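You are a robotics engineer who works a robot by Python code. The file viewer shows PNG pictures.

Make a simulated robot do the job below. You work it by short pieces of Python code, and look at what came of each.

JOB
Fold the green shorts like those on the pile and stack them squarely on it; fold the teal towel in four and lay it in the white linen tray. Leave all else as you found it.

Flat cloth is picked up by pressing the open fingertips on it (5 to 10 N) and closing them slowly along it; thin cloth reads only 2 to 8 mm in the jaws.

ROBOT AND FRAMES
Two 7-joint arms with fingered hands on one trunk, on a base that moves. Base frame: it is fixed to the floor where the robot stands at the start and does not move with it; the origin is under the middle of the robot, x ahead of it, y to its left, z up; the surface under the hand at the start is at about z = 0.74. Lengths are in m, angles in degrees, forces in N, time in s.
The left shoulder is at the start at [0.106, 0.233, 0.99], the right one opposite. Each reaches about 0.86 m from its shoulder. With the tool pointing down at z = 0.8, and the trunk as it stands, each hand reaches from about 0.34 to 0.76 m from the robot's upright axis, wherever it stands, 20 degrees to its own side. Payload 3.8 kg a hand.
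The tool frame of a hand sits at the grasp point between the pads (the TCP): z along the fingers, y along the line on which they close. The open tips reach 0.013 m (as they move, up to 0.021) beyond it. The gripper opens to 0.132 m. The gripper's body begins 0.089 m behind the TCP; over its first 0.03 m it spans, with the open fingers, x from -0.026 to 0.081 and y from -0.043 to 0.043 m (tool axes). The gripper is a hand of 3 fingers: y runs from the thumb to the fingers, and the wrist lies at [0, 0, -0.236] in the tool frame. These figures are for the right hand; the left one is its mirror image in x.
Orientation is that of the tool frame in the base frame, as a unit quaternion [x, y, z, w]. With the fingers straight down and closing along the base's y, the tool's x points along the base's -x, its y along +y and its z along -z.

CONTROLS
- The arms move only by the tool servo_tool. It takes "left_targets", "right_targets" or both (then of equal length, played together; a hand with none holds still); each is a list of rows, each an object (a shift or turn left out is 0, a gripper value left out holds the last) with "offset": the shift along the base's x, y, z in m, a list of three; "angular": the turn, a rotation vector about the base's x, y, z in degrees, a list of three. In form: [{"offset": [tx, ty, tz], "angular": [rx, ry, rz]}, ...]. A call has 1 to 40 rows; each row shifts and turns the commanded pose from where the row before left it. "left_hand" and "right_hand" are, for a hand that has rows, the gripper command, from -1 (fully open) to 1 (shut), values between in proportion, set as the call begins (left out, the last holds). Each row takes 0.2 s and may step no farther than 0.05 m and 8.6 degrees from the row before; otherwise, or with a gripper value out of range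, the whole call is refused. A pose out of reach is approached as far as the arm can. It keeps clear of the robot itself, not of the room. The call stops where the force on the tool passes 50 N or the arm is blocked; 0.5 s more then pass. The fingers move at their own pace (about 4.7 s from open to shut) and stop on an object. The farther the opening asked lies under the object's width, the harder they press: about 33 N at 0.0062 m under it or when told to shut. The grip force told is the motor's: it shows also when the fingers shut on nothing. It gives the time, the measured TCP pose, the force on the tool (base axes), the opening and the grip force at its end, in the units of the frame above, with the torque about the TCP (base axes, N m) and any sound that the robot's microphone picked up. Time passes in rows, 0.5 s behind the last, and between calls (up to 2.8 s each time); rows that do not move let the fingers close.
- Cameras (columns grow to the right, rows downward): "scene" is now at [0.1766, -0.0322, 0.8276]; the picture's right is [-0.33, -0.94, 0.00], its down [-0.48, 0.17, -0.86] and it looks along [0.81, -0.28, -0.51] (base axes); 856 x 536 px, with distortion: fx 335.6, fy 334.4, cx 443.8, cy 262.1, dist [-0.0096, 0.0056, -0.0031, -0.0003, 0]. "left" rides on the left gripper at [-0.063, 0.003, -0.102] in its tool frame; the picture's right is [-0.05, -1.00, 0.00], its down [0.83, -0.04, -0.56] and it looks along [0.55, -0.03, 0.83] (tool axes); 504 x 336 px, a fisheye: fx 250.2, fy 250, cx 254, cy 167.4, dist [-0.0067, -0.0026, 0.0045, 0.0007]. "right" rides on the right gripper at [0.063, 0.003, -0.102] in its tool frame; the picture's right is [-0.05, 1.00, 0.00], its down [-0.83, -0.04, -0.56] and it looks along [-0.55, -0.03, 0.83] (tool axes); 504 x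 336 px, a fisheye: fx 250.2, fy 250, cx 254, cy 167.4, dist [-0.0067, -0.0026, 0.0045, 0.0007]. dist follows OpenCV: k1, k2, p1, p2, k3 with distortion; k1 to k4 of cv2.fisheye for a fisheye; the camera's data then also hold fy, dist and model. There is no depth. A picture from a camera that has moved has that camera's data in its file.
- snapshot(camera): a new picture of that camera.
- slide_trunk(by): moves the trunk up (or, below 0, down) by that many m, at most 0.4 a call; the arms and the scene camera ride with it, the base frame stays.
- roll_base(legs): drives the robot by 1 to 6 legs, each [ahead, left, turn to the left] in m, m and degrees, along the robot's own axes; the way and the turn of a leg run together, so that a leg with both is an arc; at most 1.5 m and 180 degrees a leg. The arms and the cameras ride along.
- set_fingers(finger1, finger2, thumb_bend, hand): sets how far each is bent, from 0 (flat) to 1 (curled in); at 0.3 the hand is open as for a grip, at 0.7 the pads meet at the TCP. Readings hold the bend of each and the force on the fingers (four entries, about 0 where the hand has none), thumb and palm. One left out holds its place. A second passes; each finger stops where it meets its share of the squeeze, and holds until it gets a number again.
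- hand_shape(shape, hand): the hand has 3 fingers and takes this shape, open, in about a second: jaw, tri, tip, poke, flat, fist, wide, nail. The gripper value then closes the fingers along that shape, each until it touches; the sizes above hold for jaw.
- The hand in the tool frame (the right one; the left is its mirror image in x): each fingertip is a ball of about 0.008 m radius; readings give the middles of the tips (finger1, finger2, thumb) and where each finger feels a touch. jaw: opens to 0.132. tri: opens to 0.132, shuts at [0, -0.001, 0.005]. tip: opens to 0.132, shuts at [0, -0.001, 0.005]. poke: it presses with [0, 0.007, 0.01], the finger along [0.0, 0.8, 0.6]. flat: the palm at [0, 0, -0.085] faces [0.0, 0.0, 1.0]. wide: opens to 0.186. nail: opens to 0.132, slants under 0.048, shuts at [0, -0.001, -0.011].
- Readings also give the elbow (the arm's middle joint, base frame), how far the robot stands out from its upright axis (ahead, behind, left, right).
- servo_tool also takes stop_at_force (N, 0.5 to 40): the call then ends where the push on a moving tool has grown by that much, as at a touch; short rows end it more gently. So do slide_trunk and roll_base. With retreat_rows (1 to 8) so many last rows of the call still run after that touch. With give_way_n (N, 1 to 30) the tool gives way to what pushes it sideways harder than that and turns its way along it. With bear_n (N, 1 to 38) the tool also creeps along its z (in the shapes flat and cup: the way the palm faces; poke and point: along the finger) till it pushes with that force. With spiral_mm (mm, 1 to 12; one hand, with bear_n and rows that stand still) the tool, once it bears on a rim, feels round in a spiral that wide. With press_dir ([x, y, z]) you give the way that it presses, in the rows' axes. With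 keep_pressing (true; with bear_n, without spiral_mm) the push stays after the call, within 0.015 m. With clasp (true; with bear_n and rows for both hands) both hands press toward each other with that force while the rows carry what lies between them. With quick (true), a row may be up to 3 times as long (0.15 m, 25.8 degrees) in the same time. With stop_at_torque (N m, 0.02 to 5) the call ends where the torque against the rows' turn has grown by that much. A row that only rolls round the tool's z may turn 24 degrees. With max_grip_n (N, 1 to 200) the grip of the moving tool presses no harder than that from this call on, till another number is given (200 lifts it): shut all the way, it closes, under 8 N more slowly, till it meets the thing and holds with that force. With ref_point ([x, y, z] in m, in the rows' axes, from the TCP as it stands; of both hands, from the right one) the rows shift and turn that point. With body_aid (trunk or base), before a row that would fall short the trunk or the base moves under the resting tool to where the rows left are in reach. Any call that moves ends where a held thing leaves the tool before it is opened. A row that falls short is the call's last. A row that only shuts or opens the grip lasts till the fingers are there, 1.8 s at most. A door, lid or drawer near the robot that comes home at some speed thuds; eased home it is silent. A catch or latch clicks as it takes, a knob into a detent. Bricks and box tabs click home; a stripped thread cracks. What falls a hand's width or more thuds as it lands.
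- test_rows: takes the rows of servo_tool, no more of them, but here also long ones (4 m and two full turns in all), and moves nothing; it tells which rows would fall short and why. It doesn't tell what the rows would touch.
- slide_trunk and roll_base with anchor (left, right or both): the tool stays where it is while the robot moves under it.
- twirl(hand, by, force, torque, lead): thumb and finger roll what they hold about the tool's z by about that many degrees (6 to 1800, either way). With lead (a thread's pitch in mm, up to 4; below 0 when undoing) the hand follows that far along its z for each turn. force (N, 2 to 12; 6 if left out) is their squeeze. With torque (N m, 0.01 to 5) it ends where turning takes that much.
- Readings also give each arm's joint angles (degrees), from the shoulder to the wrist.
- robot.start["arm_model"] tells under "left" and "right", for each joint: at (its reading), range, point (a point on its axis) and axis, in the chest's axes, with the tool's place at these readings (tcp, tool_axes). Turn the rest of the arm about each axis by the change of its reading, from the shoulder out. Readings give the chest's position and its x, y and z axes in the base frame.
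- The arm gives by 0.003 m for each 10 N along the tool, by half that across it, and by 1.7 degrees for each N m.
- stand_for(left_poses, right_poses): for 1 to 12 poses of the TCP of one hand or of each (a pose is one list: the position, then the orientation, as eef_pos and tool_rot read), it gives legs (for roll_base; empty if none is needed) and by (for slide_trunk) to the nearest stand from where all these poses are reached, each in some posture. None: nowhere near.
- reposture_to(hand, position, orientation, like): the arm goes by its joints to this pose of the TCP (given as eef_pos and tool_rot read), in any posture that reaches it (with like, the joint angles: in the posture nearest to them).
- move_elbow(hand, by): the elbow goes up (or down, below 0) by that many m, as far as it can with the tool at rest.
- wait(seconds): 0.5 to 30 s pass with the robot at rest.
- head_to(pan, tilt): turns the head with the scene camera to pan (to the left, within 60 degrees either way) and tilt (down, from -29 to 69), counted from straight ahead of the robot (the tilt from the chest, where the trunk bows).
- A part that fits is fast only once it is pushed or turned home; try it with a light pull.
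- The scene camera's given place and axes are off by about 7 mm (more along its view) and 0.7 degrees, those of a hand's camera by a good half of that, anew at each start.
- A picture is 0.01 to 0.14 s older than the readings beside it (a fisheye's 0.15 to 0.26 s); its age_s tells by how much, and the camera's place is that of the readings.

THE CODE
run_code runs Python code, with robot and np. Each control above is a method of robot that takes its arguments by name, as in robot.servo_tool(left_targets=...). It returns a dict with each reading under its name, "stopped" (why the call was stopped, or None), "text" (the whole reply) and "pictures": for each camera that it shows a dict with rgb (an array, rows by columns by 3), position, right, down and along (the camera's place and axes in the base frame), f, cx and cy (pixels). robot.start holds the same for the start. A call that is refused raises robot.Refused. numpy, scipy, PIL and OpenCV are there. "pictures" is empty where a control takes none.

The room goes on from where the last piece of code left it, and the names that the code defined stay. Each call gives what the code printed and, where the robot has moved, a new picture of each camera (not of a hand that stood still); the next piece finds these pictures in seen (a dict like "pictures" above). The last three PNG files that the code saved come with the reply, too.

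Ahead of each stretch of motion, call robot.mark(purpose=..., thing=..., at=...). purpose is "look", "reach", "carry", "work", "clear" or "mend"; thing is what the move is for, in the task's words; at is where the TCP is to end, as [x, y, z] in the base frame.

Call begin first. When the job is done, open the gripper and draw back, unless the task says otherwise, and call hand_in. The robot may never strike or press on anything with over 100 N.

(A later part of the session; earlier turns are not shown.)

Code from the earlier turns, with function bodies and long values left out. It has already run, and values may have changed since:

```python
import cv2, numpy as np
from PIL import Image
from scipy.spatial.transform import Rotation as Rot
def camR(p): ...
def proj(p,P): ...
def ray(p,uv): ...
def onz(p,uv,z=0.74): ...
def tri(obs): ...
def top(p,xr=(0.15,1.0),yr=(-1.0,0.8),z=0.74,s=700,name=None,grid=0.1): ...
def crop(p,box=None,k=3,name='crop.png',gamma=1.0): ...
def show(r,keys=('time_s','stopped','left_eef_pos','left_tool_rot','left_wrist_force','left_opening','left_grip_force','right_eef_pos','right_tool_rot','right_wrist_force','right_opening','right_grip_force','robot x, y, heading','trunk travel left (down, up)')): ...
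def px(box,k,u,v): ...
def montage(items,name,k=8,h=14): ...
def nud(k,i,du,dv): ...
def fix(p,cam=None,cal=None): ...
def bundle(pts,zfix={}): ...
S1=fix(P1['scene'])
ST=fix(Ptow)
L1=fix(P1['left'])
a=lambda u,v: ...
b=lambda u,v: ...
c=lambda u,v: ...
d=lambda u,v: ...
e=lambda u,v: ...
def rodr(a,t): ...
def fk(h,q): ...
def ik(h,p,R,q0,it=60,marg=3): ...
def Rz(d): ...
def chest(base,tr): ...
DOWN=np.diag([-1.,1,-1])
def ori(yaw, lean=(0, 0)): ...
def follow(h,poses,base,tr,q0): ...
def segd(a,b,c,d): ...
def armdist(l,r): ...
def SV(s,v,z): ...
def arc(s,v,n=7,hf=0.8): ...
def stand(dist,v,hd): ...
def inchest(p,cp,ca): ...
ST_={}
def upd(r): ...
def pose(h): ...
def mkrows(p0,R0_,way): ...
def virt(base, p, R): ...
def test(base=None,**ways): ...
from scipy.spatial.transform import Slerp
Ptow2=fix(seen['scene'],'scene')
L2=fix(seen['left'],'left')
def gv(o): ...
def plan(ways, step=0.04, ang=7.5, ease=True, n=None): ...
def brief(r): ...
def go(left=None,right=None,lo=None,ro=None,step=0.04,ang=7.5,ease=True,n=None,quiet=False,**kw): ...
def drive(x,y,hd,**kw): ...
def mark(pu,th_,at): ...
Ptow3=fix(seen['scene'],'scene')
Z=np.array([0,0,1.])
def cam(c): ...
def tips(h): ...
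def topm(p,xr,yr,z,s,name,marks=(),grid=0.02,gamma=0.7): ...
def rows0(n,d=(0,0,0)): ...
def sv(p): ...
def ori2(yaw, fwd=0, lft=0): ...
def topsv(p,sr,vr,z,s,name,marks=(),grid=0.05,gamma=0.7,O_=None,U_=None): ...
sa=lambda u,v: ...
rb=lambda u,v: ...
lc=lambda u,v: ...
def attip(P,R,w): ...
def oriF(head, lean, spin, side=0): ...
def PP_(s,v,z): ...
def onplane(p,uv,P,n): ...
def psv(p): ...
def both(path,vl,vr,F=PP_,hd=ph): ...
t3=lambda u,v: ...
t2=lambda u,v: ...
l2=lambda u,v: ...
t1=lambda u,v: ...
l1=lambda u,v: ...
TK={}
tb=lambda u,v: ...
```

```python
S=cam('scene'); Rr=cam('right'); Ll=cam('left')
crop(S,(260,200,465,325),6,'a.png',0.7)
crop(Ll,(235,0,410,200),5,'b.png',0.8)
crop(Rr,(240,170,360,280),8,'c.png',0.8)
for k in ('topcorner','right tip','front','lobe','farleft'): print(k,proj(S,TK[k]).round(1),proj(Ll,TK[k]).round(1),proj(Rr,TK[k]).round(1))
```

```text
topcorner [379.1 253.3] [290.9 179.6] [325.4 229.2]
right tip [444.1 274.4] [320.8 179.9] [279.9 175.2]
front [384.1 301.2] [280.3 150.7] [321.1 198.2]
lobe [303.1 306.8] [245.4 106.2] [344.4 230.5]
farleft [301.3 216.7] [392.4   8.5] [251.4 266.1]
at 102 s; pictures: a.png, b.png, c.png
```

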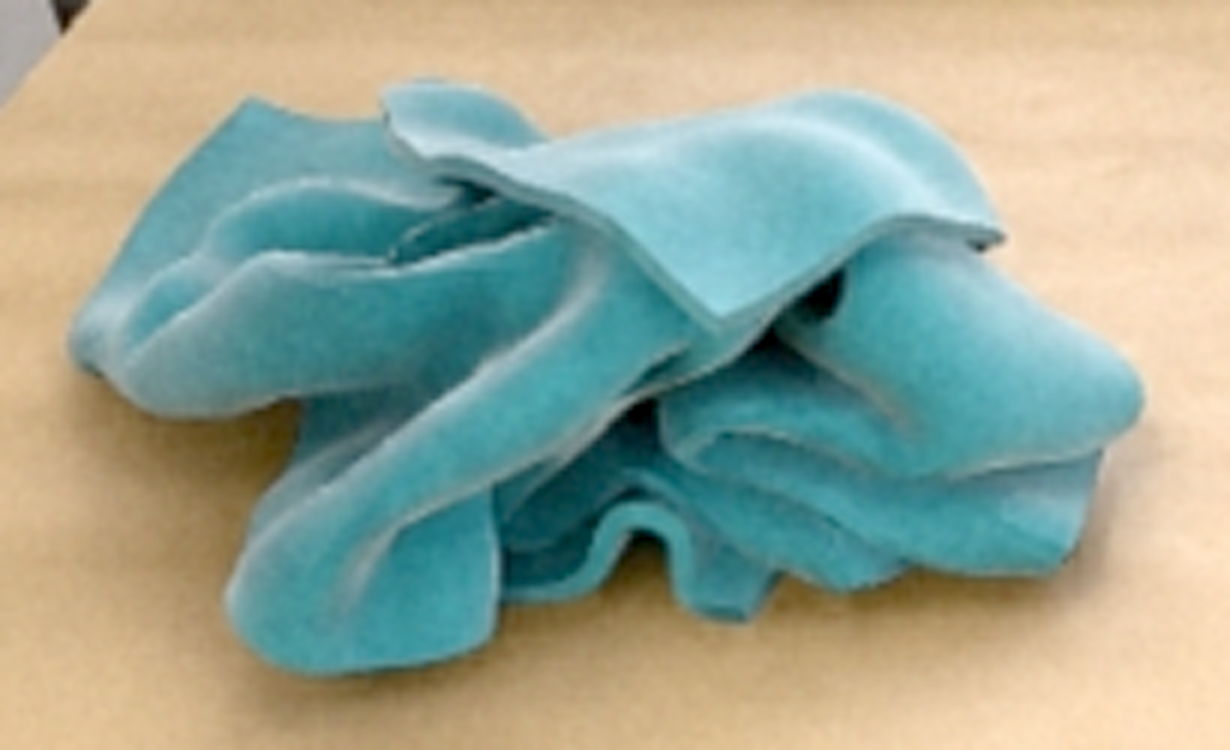

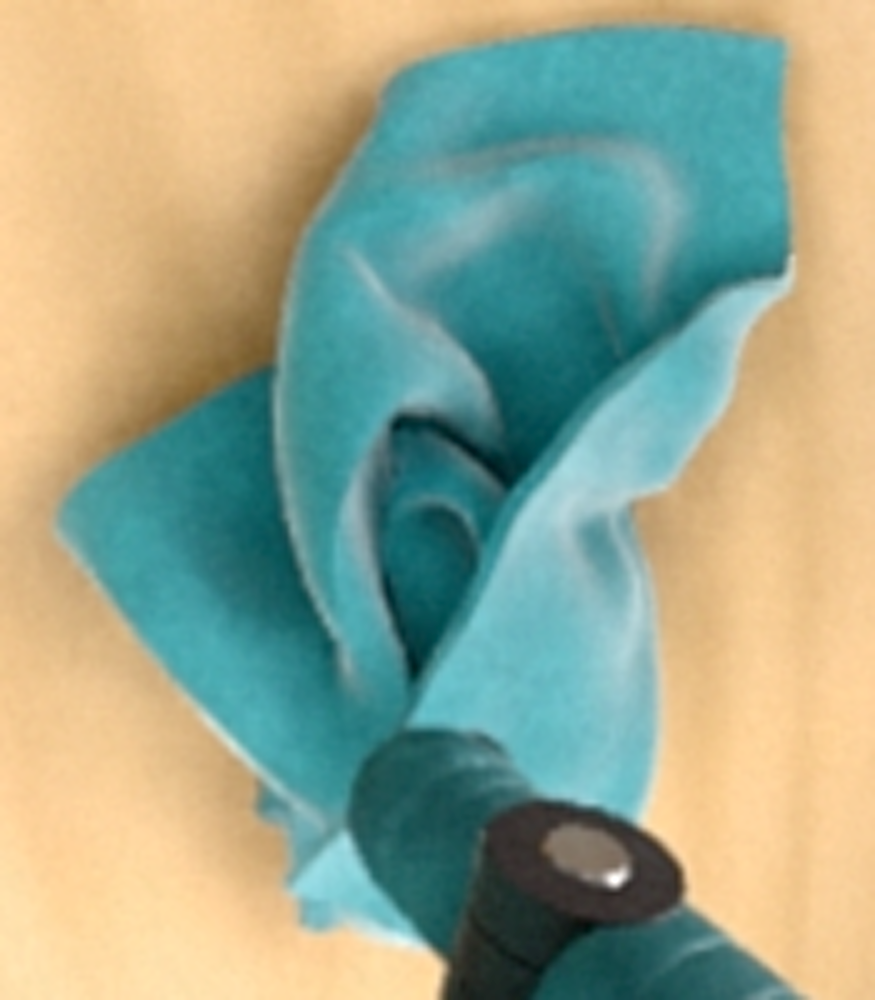

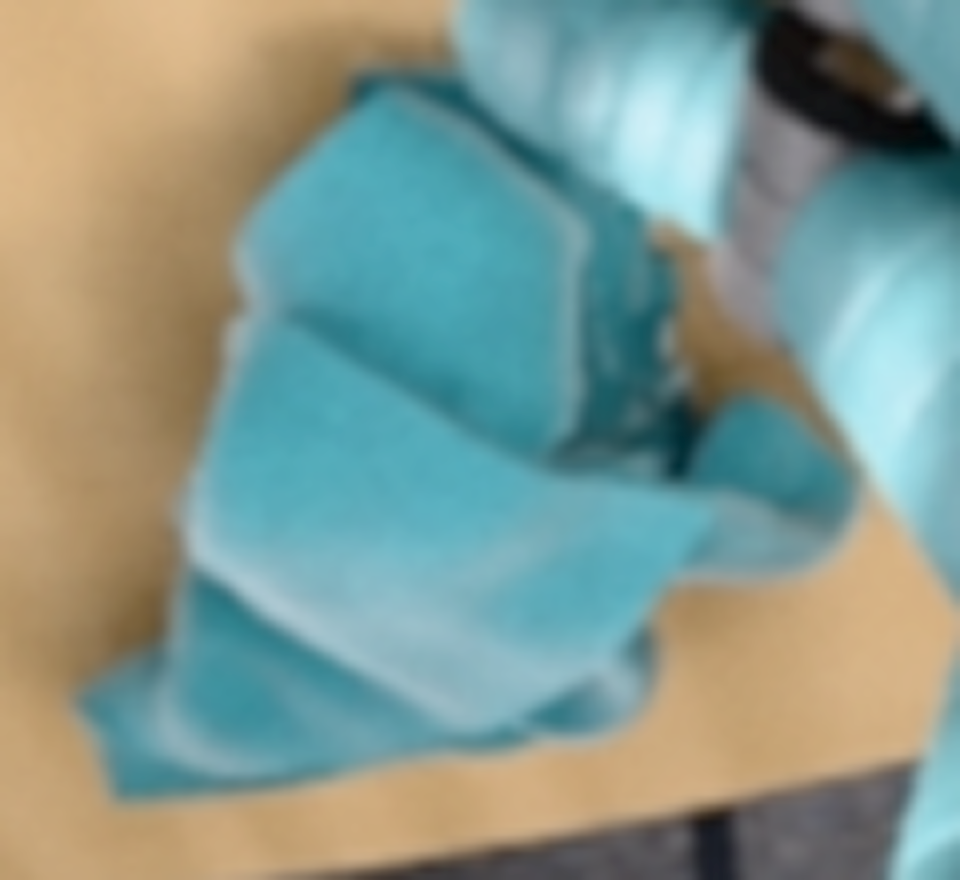

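```python
Sh,Lh,Rh=S,Ll,Rr
lb=lambda u,v: px((235,0),5,u,v); sa=lambda u,v: px((260,200),6,u,v)
for n,o in (('B',[(S,sa(250,98)),(Ll,lb(787,40)),(ST,t1(543,92)),(L1,l1(133,133))]),('A',[(S,sa(718,317)),(Ll,lb(290,885))]),('edge top',[(S,sa(382,98)),(Ll,lb(793,262))])):
    X,er=tri(o); TK[n]=X; print(n,X,sv(X),np.round(er,4))
topsv(Ll,(0.1,0.32),(0.55,0.76),0.749,3500,'a.png',grid=0.02)
def oriG(az,lean,spin): return Rz(az)@rodr([0,-1,0],np.radians(lean))@Rz(spin)@DOWN
def chain(h,targets,base,tr,q0,R0_,p0):
    # follow a slerped path, as the arm would
    seq=[]; p,R=p0,R0_
    for p2,R2 in targets:
        sl=Slerp([0,1],Rot.from_matrix([R,R2]))
        seq+=[(p+(p2-p)*t,sl(t).as_matrix()) for t in (.25,.5,.75,1)]; p,R=p2,R2
    o=follow(h,seq,base,tr,q0); return o[3::4]
def carried(h,base):
    cur=ST_['robot x, y, heading']; p,R=pose(h); Q=Rz(base[2]-cur[2])
    return np.array([base[0],base[1],0])+Q@(p-np.array([cur[0],cur[1],0])),Q@R
for base in (stand(0.36,0.46,6.2),stand(0.33,0.55,-12),stand(0.33,0.62,-20),stand(0.32,0.5,-20)):
    p0,R0_=carried('left',base); o=chain('left',[(SV(0.228,0.66,0.755),oriF(6.2,0,120))],base,0.18,ST_['left_joint angles'],R0_,p0)
    print(np.round(base,2),'L',o[-1][0].round(),round(o[-1][1]*1000))
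    for az in (20,40):
        p0,R0_=carried('right',base); R=oriG(6.2+az,68,90); A=SV(0.062,0.52,0.814)
        o=chain('right',[(A-0.06*R[:,2],R),(A,R)],base,0.18,ST_['right_joint angles'],R0_,p0)
        print('     R',az,[(x[0].round(),round(x[1]*1000),round(x[2])) for x in o])
```

```text
B [0.5446 0.46   0.7513] [0.2403 0.6786 0.7513] [0.0011 0.001  0.0006 0.0013]
A [0.3679 0.2813 0.8143] [0.0453 0.52   0.8143] [0.0009 0.0009]
edge top [0.5222 0.4065 0.7718] [0.2123 0.6278 0.7718] [0.0047 0.0047]
[-0.13  0.17  6.2 ] L [ 84.  15. -83.   5. -81.  72.  36.] 58
     R 20 [(array([ 120.,   -5., -144.,  110., -161.,   79.,  169.]), 5, 2), (array([ 118.,   -5., -144.,   99., -161.,   70.,  169.]), 21, 4)]
     R 40 [(array([  14.,    7.,  -25.,  111., -161.,   45.,  -11.]), 0, 0), (array([  20.,    1.,  -23.,   98., -161.,   39.,  -15.]), 0, 0)]
[ -0.11   0.26 -12.  ] L [ 78.  44. -84.  48. -85.  68.  67.] 0
     R 20 [(array([ 127.,  -17., -144.,  109., -161.,   76.,  169.]), 21, 10), (array([ 126.,  -16., -144.,   99., -161.,   66.,  169.]), 32, 9)]
     R 40 [(array([  42.,   35.,  -59.,  109., -160.,   26.,   27.]), 0, 0), (array([  43.,   25.,  -57.,   95., -156.,   24.,   18.]), 0, 0)]
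[ -0.11   0.33 -20.  ] L [ 76.  50. -85.  56. -86.  67.  78.] 0
     R 20 [(array([  12.,   -1.,  -28.,  110., -161.,   47.,  -19.]), 0, 0), (array([  18.,   -7.,  -25.,   96., -161.,   41.,  -23.]), 0, 0)]
     R 40 [(array([  58.,   42.,  -75.,  102., -158.,   11.,   38.]), 0, 0), (array([  59.,   31.,  -74.,   89., -150.,   10.,   28.]), 0, 0)]
[ -0.09   0.21 -20.  ] L [ 71.  66. -85.  69. -84.  62.  73.] 0
     R 20 [(array([ 136.,  -20., -135.,  106., -161.,   68.,  169.]), 20, 8), (array([ 129.,  -20., -144.,   89., -161.,   51.,  169.]), 48, 13)]
     R 40 [(array([  46.,   23.,  -64.,  103., -161.,   29.,   24.]), 0, 0), (array([  47.,   12.,  -62.,   88., -157.,   25.,   16.]), 0, 0)]
at 102 s; pictures: a.png
```

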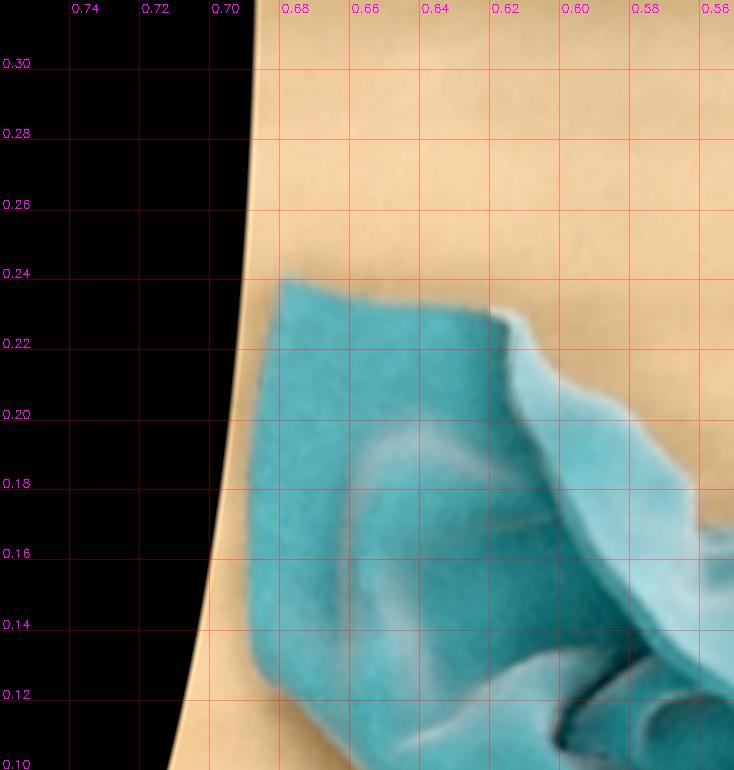

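```python
def test2(base,**ways):
    # as test, but with the hands carried along from here to the stand
    return '\n'.join(l for l in test(base,**ways).split('\n') if 'fingertips at' not in l)
for base in (stand(0.33,0.55,-12),stand(0.33,0.6,-15),stand(0.35,0.58,-20)):
    for az,ln in ((30,68),(40,68),(30,58)):
        R=oriG(6.2+az,ln,90); A=SV(0.062,0.52,0.814); Bp=SV(0.228,0.66,0.755); RB=oriF(6.2,0,120)
        print(np.round(base,2),az,ln,test2(base,right=[(A-0.07*R[:,2],R),(A,R)],left=[(Bp+0.05*Z,RB),(Bp,RB)]))
```

```text
[ -0.11   0.26 -12.  ] 30 68 right hand would fall short: row 1, 2 (row 1: joint 5 at its end (1 is at the shoulder); short by 0.08 m and 25.0 degrees; another posture of the arm reaches the last pose; with body_aid the robot looks for a place from which the rows are in reach)
[ -0.11   0.26 -12.  ] 40 68 every row is in reach
[ -0.11   0.26 -12.  ] 30 58 right hand would fall short: row 1, 2 (row 1: joint 5 at its end (1 is at the shoulder); short by 0.018 m and 5.0 degrees; another posture of the arm reaches the last pose; with body_aid the robot looks for a place from which the rows are in reach)
[ -0.11   0.31 -15.  ] 30 68 every row is in reach
[ -0.11   0.31 -15.  ] 40 68 every row is in reach
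[ -0.11   0.31 -15.  ] 30 58 every row is in reach
[ -0.13   0.29 -20.  ] 30 68 every row is in reach
[ -0.13   0.29 -20.  ] 40 68 every row is in reach
[ -0.13   0.29 -20.  ] 30 58 every row is in reach
at 102 s; pictures: scene
```

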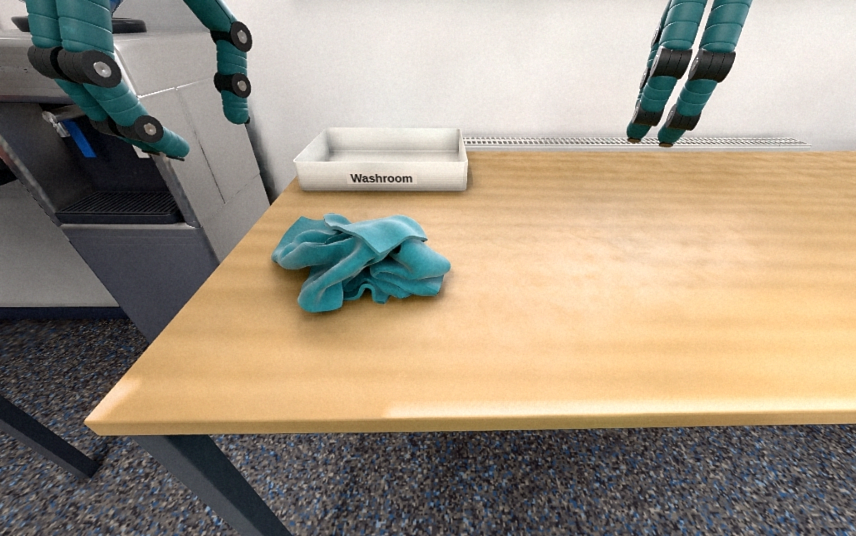

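```python
mark("reach","teal towel",SV(0.062,0.52,0.814))
r=drive(*stand(0.33,0.6,-15))
RA=oriG(6.2+33,66,90); A=SV(0.062,0.52,0.815); RB=oriF(6.2,0,115); Bp=SV(0.226,0.657,0.755)
wl=[(SV(0.16,0.68,0.90),oriF(6.2,0,85)),(Bp+0.06*Z,RB)]
wr=[(SV(-0.03,0.38,0.90),oriG(15,35,75)),(A-0.055*RA[:,2],RA)]
t=test2(None,left=wl,right=wr); print(t)
if 'every row' in t:
    r=go(left=wl,right=wr,lo=0.036,ro=0.034)
    r=upd(robot.head_to(pan=12,tilt=42))
```

```text
t 103.8 stopped None base [-0.1162, 0.3118, -14.8]
  left [0.3817, 0.3741, 0.9494] [-0.467, 0.883, -0.029, 0.031] F [-0.1, -0.1, 0.0] open 0.0496 grip 0.1 ff [0.1, 0.1, 0.0, 0.0, 0.0, 0.0] q [96.9, 66.2, -79.1, 110.7, -88.4, 80.4, 46.0]
  right [0.3214, 0.0184, 0.9504] [-0.467, 0.883, -0.027, 0.034] F [0.1, 0.0, -0.1] open 0.0502 grip 0.0 ff [0.0, 0.0, 0.1, 0.0, 0.0, 0.0] q [90.2, 60.3, -68.8, 102.8, -92.3, 86.9, 81.9]
every row is in reach
t 107.0 stopped None base [-0.1161, 0.3119, -14.8]
  left [0.5328, 0.4363, 0.8145] [0.871, -0.492, -0.002, 0.002] F [-0.4, -0.4, 0.1] open 0.0362 grip 0.0 ff [0.0, 0.0, 0.1, 0.0, 0.0, 0.1] q [85.1, 50.4, -82.3, 60.0, -86.2, 73.4, 72.7]
  right [0.3457, 0.2506, 0.8375] [0.756, -0.36, 0.235, -0.493] F [0.0, -0.1, 0.0] open 0.0342 grip 0.1 ff [0.0, 0.0, 0.0, 0.0, 0.0, 0.0] q [40.8, 36.4, -54.7, 112.2, -163.2, 32.2, 28.7]
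   ["left joints allow a turn about the tool's z of: [240.0, -100.0]", "right joints allow a turn about the tool's z of: [150.0, -200.0]"]
at 108 s; pictures: scene, right, left
```

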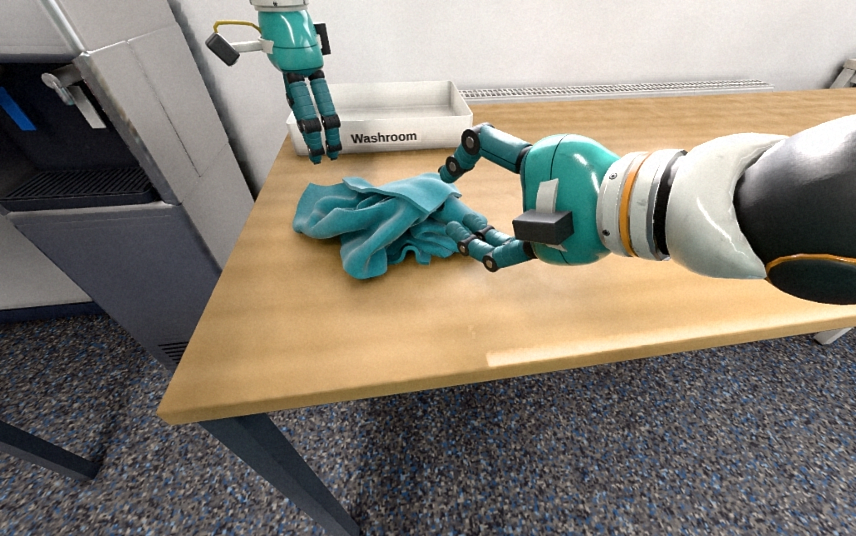

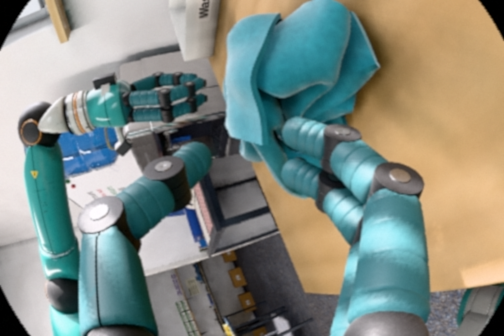

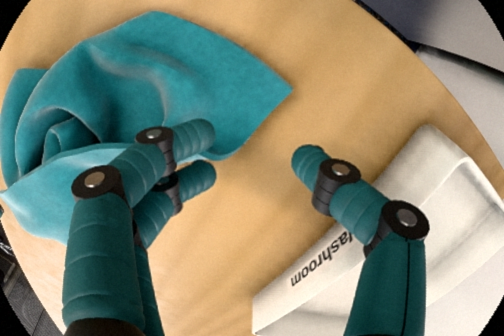

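```python
S=cam('scene'); Rr=cam('right'); Ll=cam('left')
def overlay(p,P,box,k,name,gamma=0.8,rad=0.008):
    im=cv2.resize(p['rgb'][box[1]:box[3],box[0]:box[2]],None,fx=k,fy=k,interpolation=cv2.INTER_CUBIC); im=(255*(im/255.)**gamma).astype(np.uint8)
    for X in P:
        u,v=proj(p,X); rr=rad*p['f']/np.linalg.norm(X-p['position'])*k
        cv2.circle(im,(int((u-box[0]+.5)*k),int((v-box[1]+.5)*k)),int(rr),(255,0,0),1)
    Image.fromarray(im).save(name)
tA=tips('right')-pose('right')[0]+A
overlay(Rr,list(tA),(190,0,390,200),5,'a.png')
overlay(S,list(tA),(285,160,505,290),5,'b.png')
topsv(Ll,(0.12,0.28),(0.58,0.73),0.747,5000,'c.png',tips('left'),grid=0.02)
print([sv(t) for t in tA]); print(proj(Rr,TK['A']),proj(Rr,TK['topcorner']),proj(S,TK['A']),proj(Ll,TK['B']))
```

```text
[array([0.064 , 0.5074, 0.7897]), array([0.0504, 0.5266, 0.7901]), array([0.0735, 0.528 , 0.8369])]
[258.8758 128.2297] [258.3473 132.1166] [426.8614 212.1493] [282.8175  94.8201]
at 108 s; pictures: a.png, b.png, c.png
```

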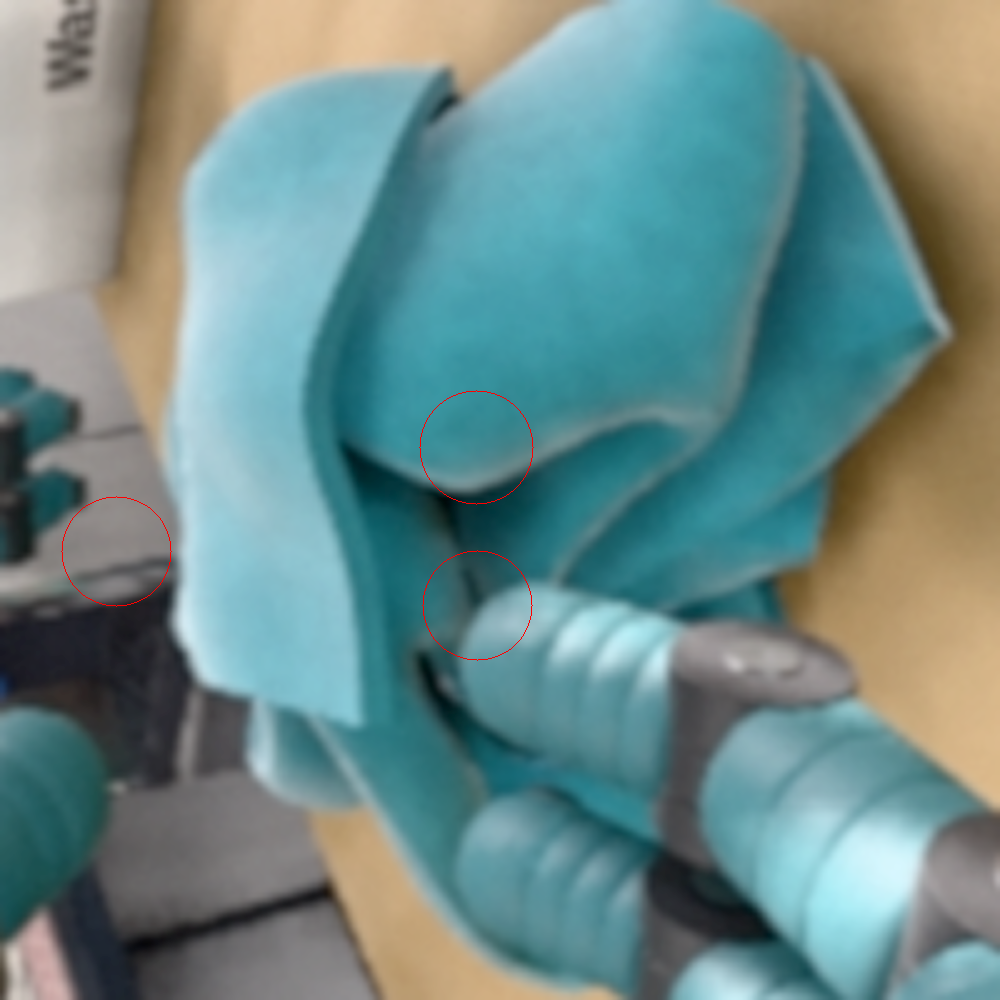

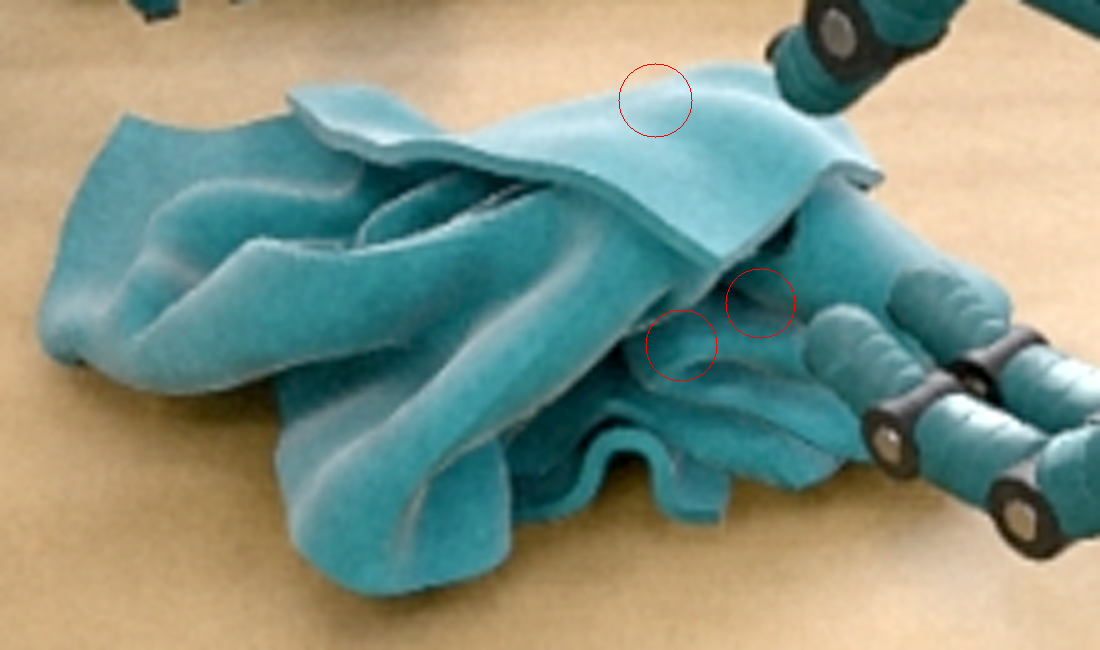

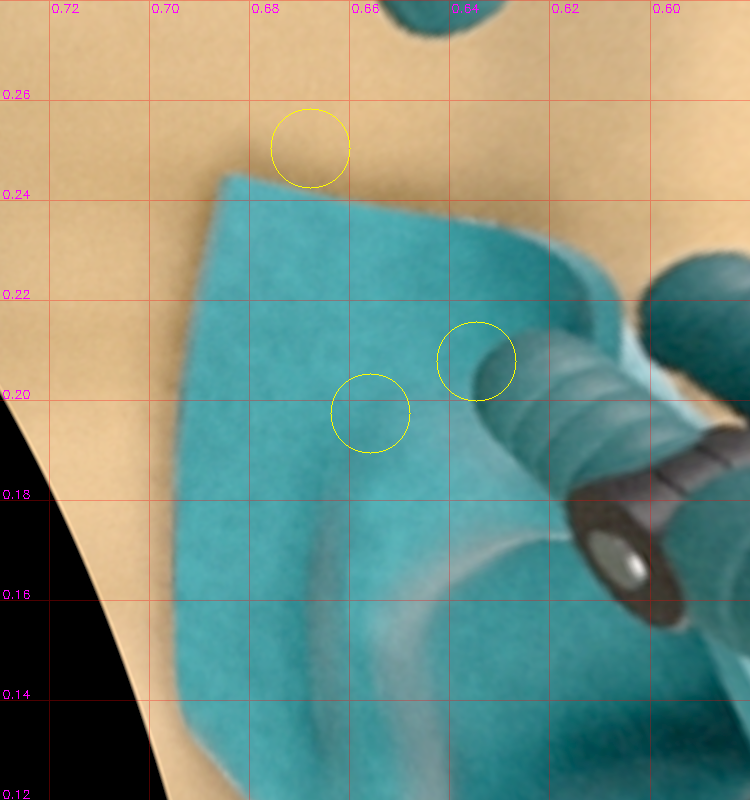

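```python
A=SV(0.069,0.521,0.825); Bp=SV(0.229,0.661,0.755); hz=RA[:,2]*np.array([1,1,0]); hz/=np.linalg.norm(hz)
mark("reach","teal towel",A)
r=go(left=[(Bp+0.03*Z,RB),(Bp+0.007*Z,RB)],right=[(A-0.036*hz-0.001*Z,RA),(A,RA)],step=0.012)
```

```text
t 110.0 stopped None base [-0.1161, 0.3119, -14.8]
  left [0.5352, 0.4412, 0.7622] [0.871, -0.492, 0.002, -0.001] F [0.0, -0.1, -0.1] open 0.0362 grip 0.1 ff [0.0, 0.1, 0.0, 0.0, 0.0, 0.1] q [81.1, 46.5, -83.0, 54.2, -87.4, 68.6, 70.0]
  right [0.3909, 0.2852, 0.8247] [0.756, -0.361, 0.233, -0.493] F [-0.5, -0.1, 0.1] open 0.0342 grip 0.0 ff [0.0, 0.0, 0.0, 0.0, 0.0, 0.0] q [42.0, 24.8, -50.0, 100.1, -156.9, 32.5, 16.0]
   ["left joints allow a turn about the tool's z of: [240.0, -100.0]", "right joints allow a turn about the tool's z of: [110.0, -200.0]"]
at 110 s; pictures: scene, right, left
```

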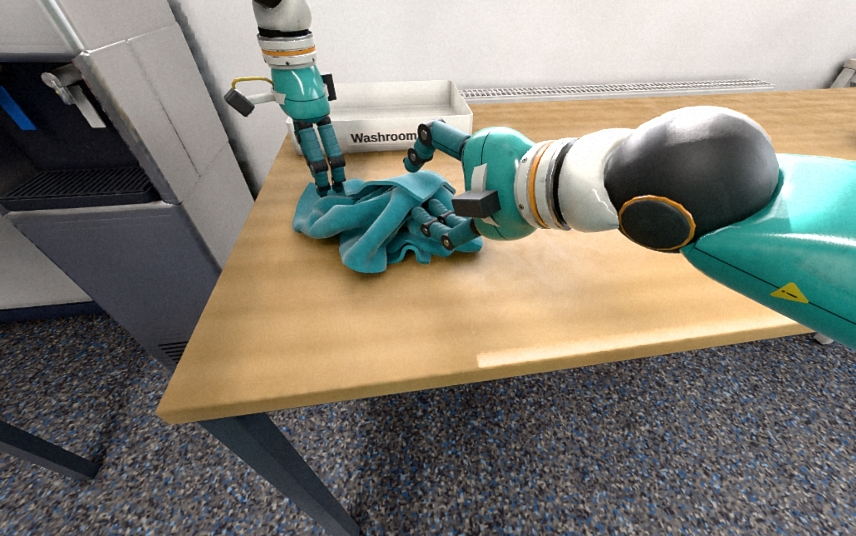

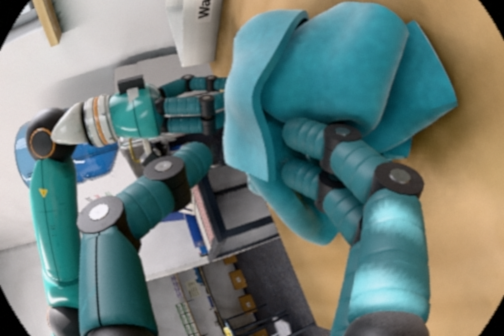

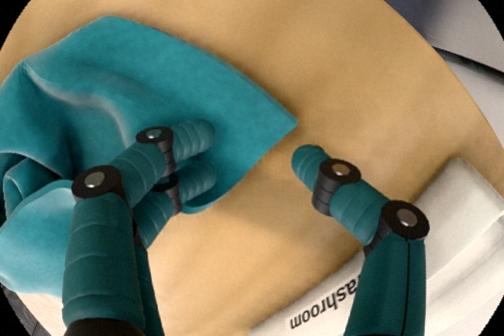

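```python
S=cam('scene'); Rr=cam('right'); Ll=cam('left')
p,R=pose('right'); shut=p+np.array([[0.012,0.008,0.005],[-0.012,0.008,0.005],[0,-0.009,0.004]])@R.T
overlay(Rr,list(shut),(170,50,370,250),5,'a.png')
overlay(S,list(shut),(340,140,490,280),7,'b.png')
```

```text
at 110 s; pictures: a.png, b.png
```

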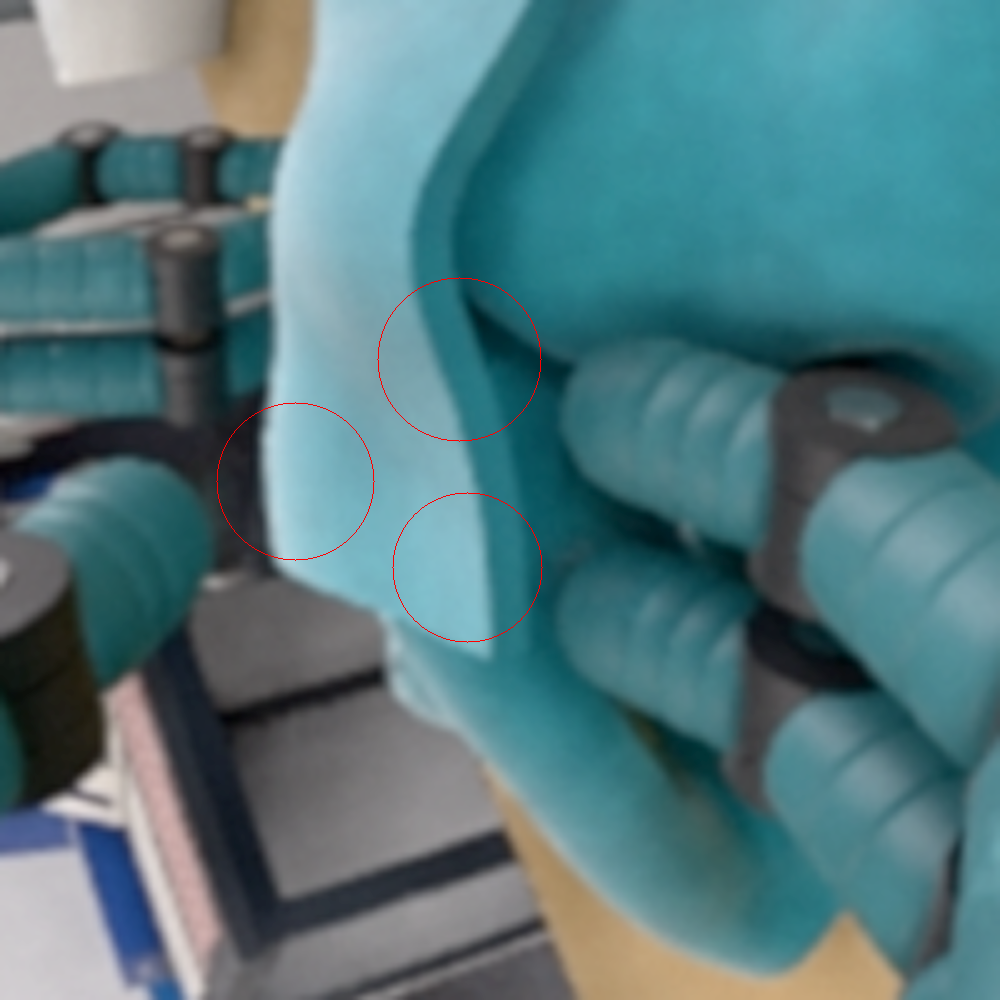

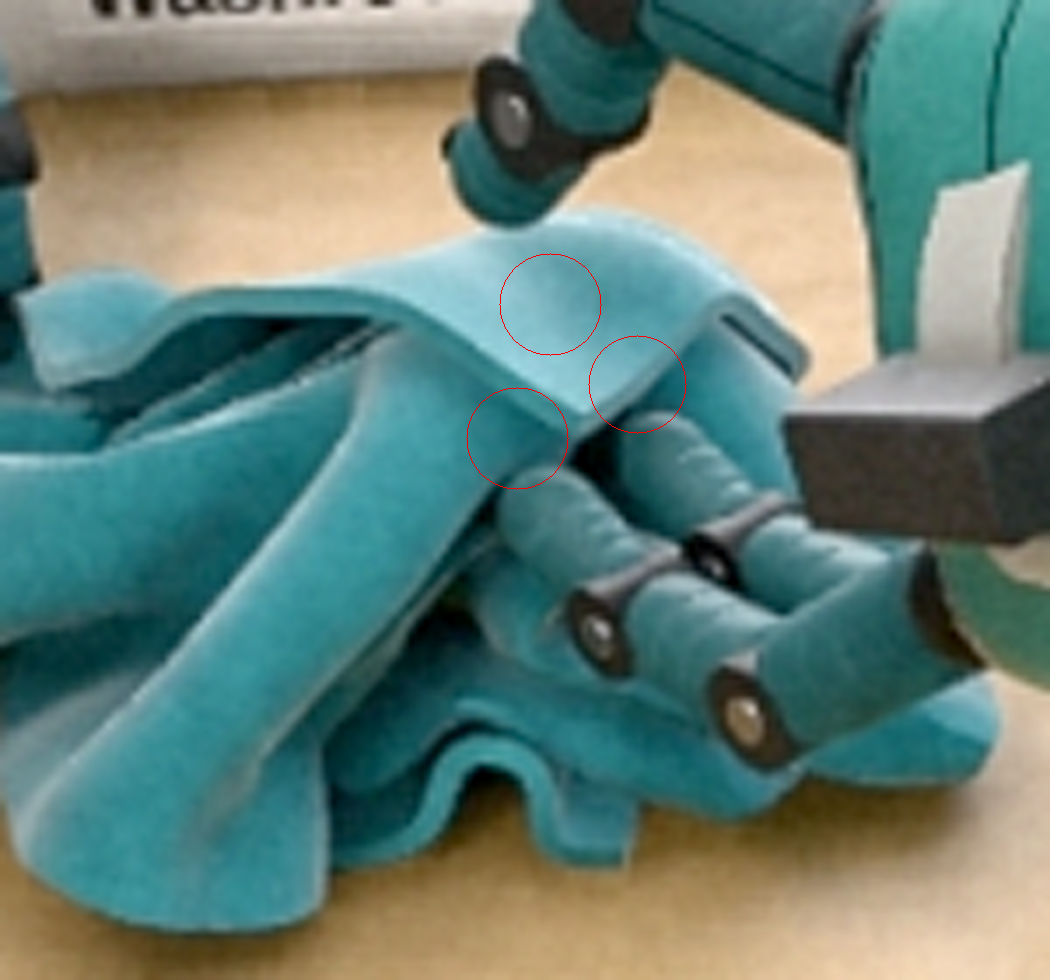

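```python
X,er=tri([(S,px((340,140),7,580,415)),(Rr,px((170,50),5,492,657))]); print(sv(X),er,R.T@(X-p))
X2,er=tri([(S,px((340,140),7,720,297)),(Rr,px((170,50),5,412,240))]); print(sv(X2),er,R.T@(X2-p))
print([sv(t) for t in shut],[sv(t) for t in tips('right')])
```

```text
[0.0515 0.523  0.8228] [0.0027177954598179366, 0.0027177954598178477] [-0.0106  0.0073 -0.0116]
[0.0819 0.4979 0.8234] [0.002628141889769024, 0.002628141889768761] [ 0.027   0.0018 -0.001 ]
[array([0.0762, 0.5121, 0.8153]), array([0.0632, 0.5323, 0.8154]), array([0.0748, 0.5254, 0.8313])] [array([0.0706, 0.5089, 0.7994]), array([0.057 , 0.5281, 0.7998]), array([0.0801, 0.5294, 0.8466])]
at 110 s; pictures: none, as the robot has not moved
```

```python
mark("work","teal towel",A)
d=0.009*hz+0.003*R[:,0]+0.004*Z
r=upd(robot.servo_tool(right_targets=rows0(2,d/2)+rows0(6),right_hand=1)); 
r=upd(robot.servo_tool(left_targets=rows0(2,(0,0,-0.002))+rows0(3),bear_n=7))
r=upd(robot.servo_tool(left_targets=rows0(8),left_hand=1,bear_n=7)); brief(r)
```

```text
t 117.0 stopped None base [-0.1161, 0.312, -14.8]
  left [0.5362, 0.4418, 0.7514] [0.873, -0.488, 0.0, -0.003] F [-1.0, 1.6, 8.7] open 0.0 grip 32.9 ff [0.1, 0.0, 0.1, 0.0, 0.1, 0.0] q [80.3, 44.9, -83.1, 51.5, -87.6, 67.9, 69.2]
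  right [0.3991, 0.289, 0.8289] [0.757, -0.361, 0.234, -0.493] F [0.0, -0.1, 0.1] open 0.0 grip 33.2 ff [0.1, 0.1, 0.0, 0.0, 0.0, 0.1] q [43.5, 24.0, -50.0, 98.6, -156.2, 32.5, 15.8]
   ["left joints allow a turn about the tool's z of: [240.0, -100.0]"]
at 117 s; pictures: scene, right, left
```

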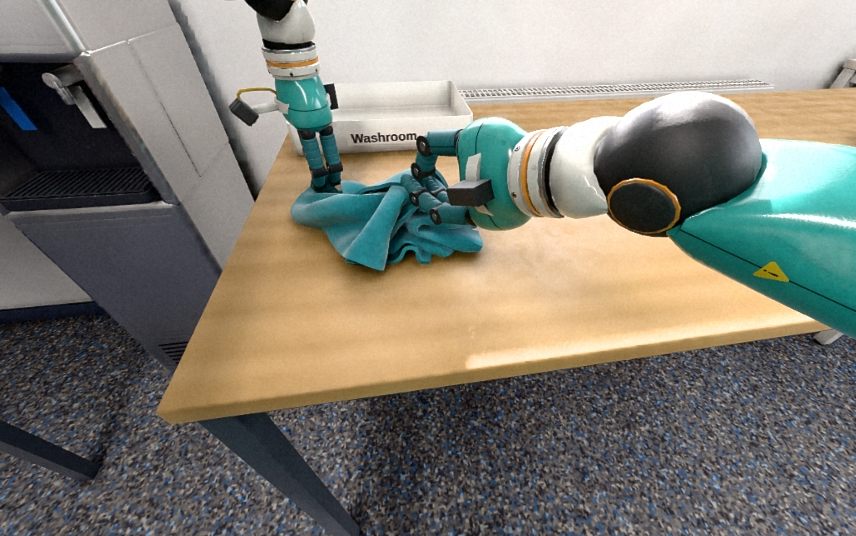

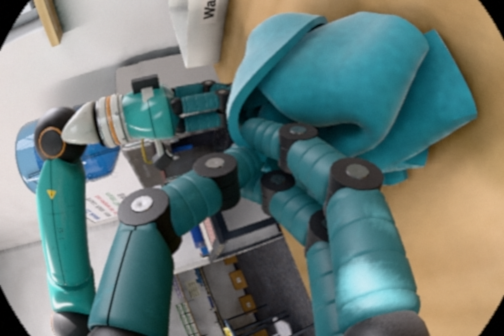

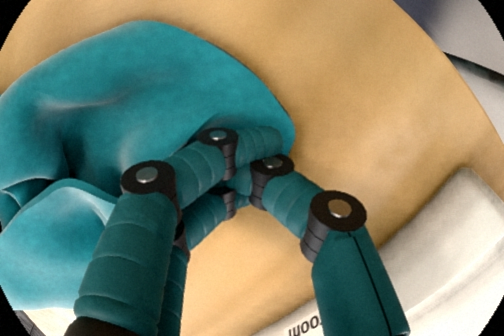

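```python
S=cam('scene'); Rr=cam('right'); Ll=cam('left')
crop(Rr,(180,70,340,230),6,'a.png',0.7)
crop(Ll,(180,80,340,230),6,'b.png',0.6)
crop(S,(280,130,490,280),6,'c.png',0.7)
for h in ('left','right'): print(ST_[h+'_fingertips'],ST_[h+'_bend'])
print(r['text'])
```

```text
[[-0.012, -0.0046, -0.0004], [0.0121, -0.0032, 0.0], [-0.0004, 0.0123, -0.0025]] [0.76, 0.76, 0.97]
[[0.0113, 0.0058, 0.0057], [-0.012, -0.0031, 0.0019], [-0.0002, -0.0001, 0.0025]] [0.71, 0.75, 0.7]
time_s: 117.0
left_eef_pos: [0.5362, 0.4418, 0.7514]
left_tool_rot: [0.873, -0.488, 0.0, -0.003]
left_wrist_force: [-1.0, 1.6, 8.7]
left_mean force: [-0.77, 0.44, 5.0]
left_moment: [0.0, -0.02, 0.01]
left_opening: 0.0
left_grip_force: 32.9
left_shape: jaw
left_bend: [0.76, 0.76, 0.97]
left_finger forces: [0.1, 0.0, 0.1, 0.0, 0.1, 0.0]
left_fingertips: [[-0.012, -0.0046, -0.0004], [0.0121, -0.0032, 0.0], [-0.0004, 0.0123, -0.0025]]
left_joint angles: [80.3, 44.9, -83.1, 51.5, -87.6, 67.9, 69.2]
left_elbow: [0.299, 0.586, 1.098]
right_eef_pos: [0.3991, 0.289, 0.8289]
right_tool_rot: [0.757, -0.361, 0.234, -0.493]
right_wrist_force: [0.0, -0.1, 0.1]
right_mean force: [-0.16, -0.09, 0.07]
right_moment: [-0.05, 0.0, 0.02]
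right_opening: 0.0
right_grip_force: 33.2
right_shape: jaw
right_bend: [0.71, 0.75, 0.7]
right_finger forces: [0.1, 0.1, 0.0, 0.0, 0.0, 0.1]
right_fingertips: [[0.0113, 0.0058, 0.0057], [-0.012, -0.0031, 0.0019], [-0.0002, -0.0001, 0.0025]]
right_joint angles: [43.5, 24.0, -50.0, 98.6, -156.2, 32.5, 15.8]
right_elbow: [0.018, -0.055, 0.9081]
left joints allow a turn about the tool's z of: [240.0, -100.0]
trunk travel left (down, up): [-0.46, 0.022]
robot x, y, heading: [-0.1161, 0.312, -14.8]
stands out: [0.64, 0.28, 0.44, 0.39]
chest position: [-0.1133, 0.3111, 1.1648]
chest axes: [[0.9435, -0.2457, -0.2223], [0.252, 0.9677, 0.0002], [0.2151, -0.0562, 0.975]]
head pan, tilt: [12.0, 42.0]
at 117 s; pictures: a.png, b.png, c.png
```

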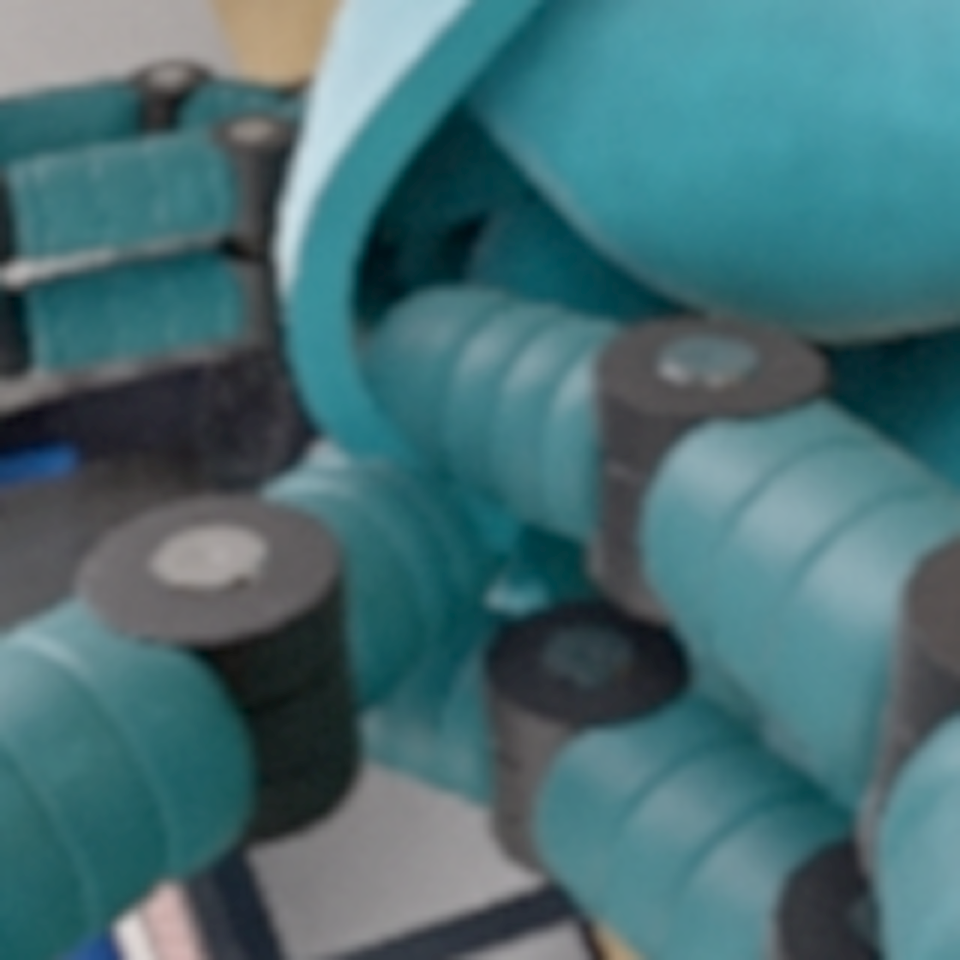

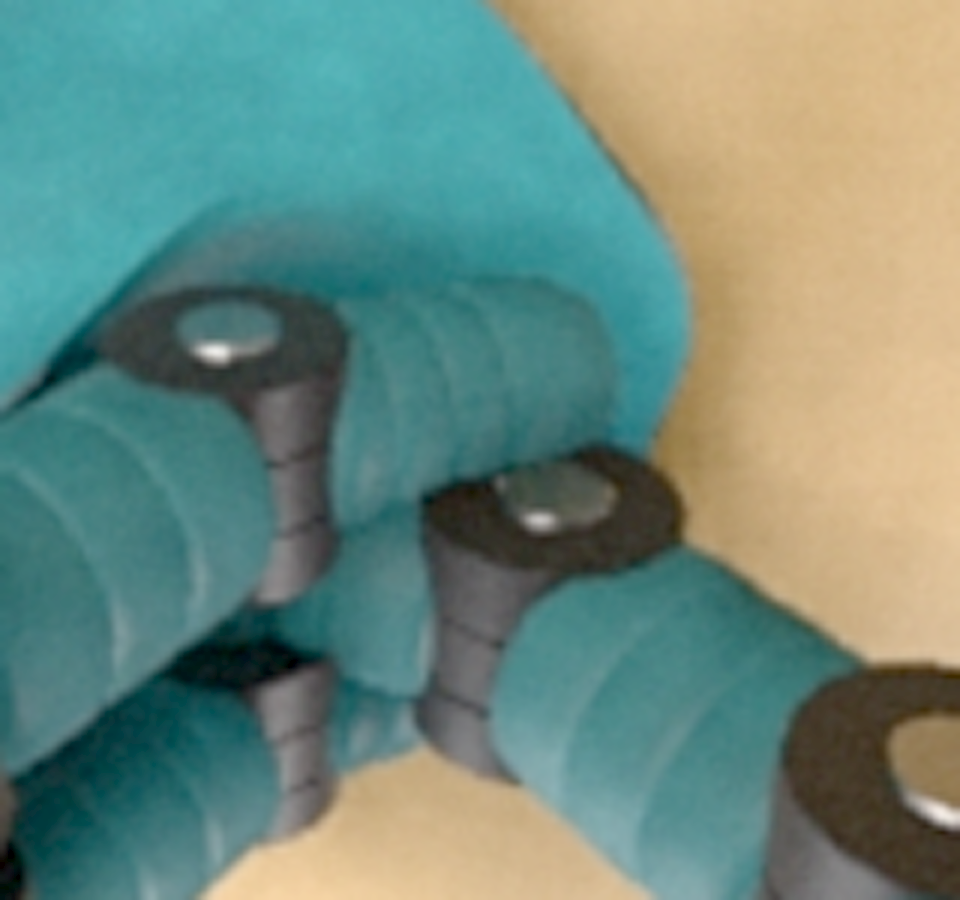

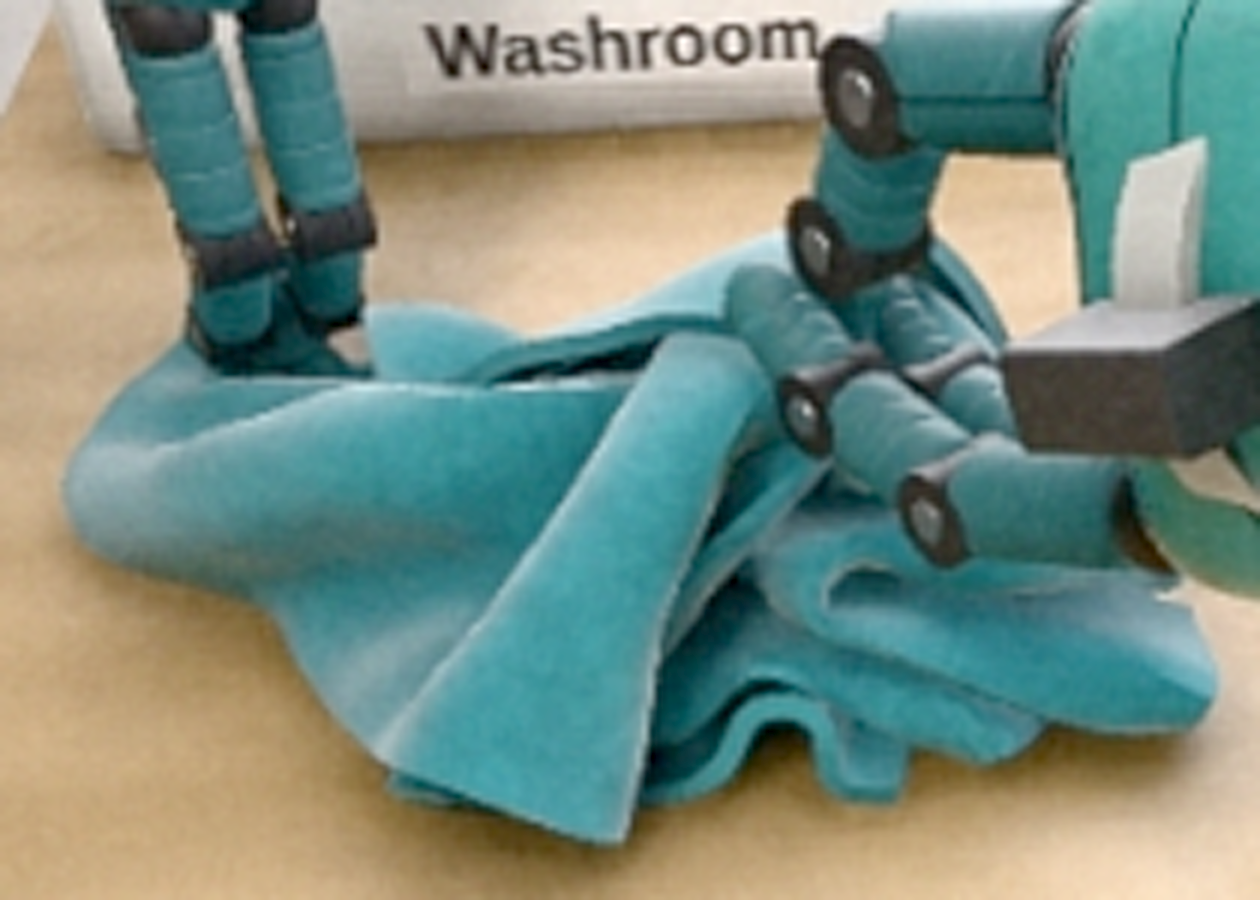

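```python
pl,RLc=pose('left'); pr,RRc=pose('right')
r=go(left=[(pl+0.04*Z,RB)],right=[(pr+0.05*Z,RA)],step=0.015)
```

```text
t 118.5 stopped None base [-0.1161, 0.3119, -14.8]
  left [0.5356, 0.441, 0.7882] [0.87, -0.492, 0.003, 0.002] F [-0.3, 0.0, 0.0] open 0.0 grip 12.5 ff [0.0, 0.0, 0.0, 0.0, 0.0, 0.0] q [82.9, 49.0, -82.4, 57.6, -87.0, 70.6, 71.2]
  right [0.4002, 0.2889, 0.8788] [0.759, -0.357, 0.233, -0.491] F [0.2, -0.2, -0.2] open 0.0 grip 33.5 ff [0.0, 0.0, 0.0, 0.0, 0.1, 0.0] q [46.5, 25.3, -47.4, 104.9, -153.6, 40.3, 16.9]
   ["left joints allow a turn about the tool's z of: [240.0, -100.0]", "right joints allow a turn about the tool's z of: [110.0, -210.0]"]
at 118 s; pictures: scene, right, left
```

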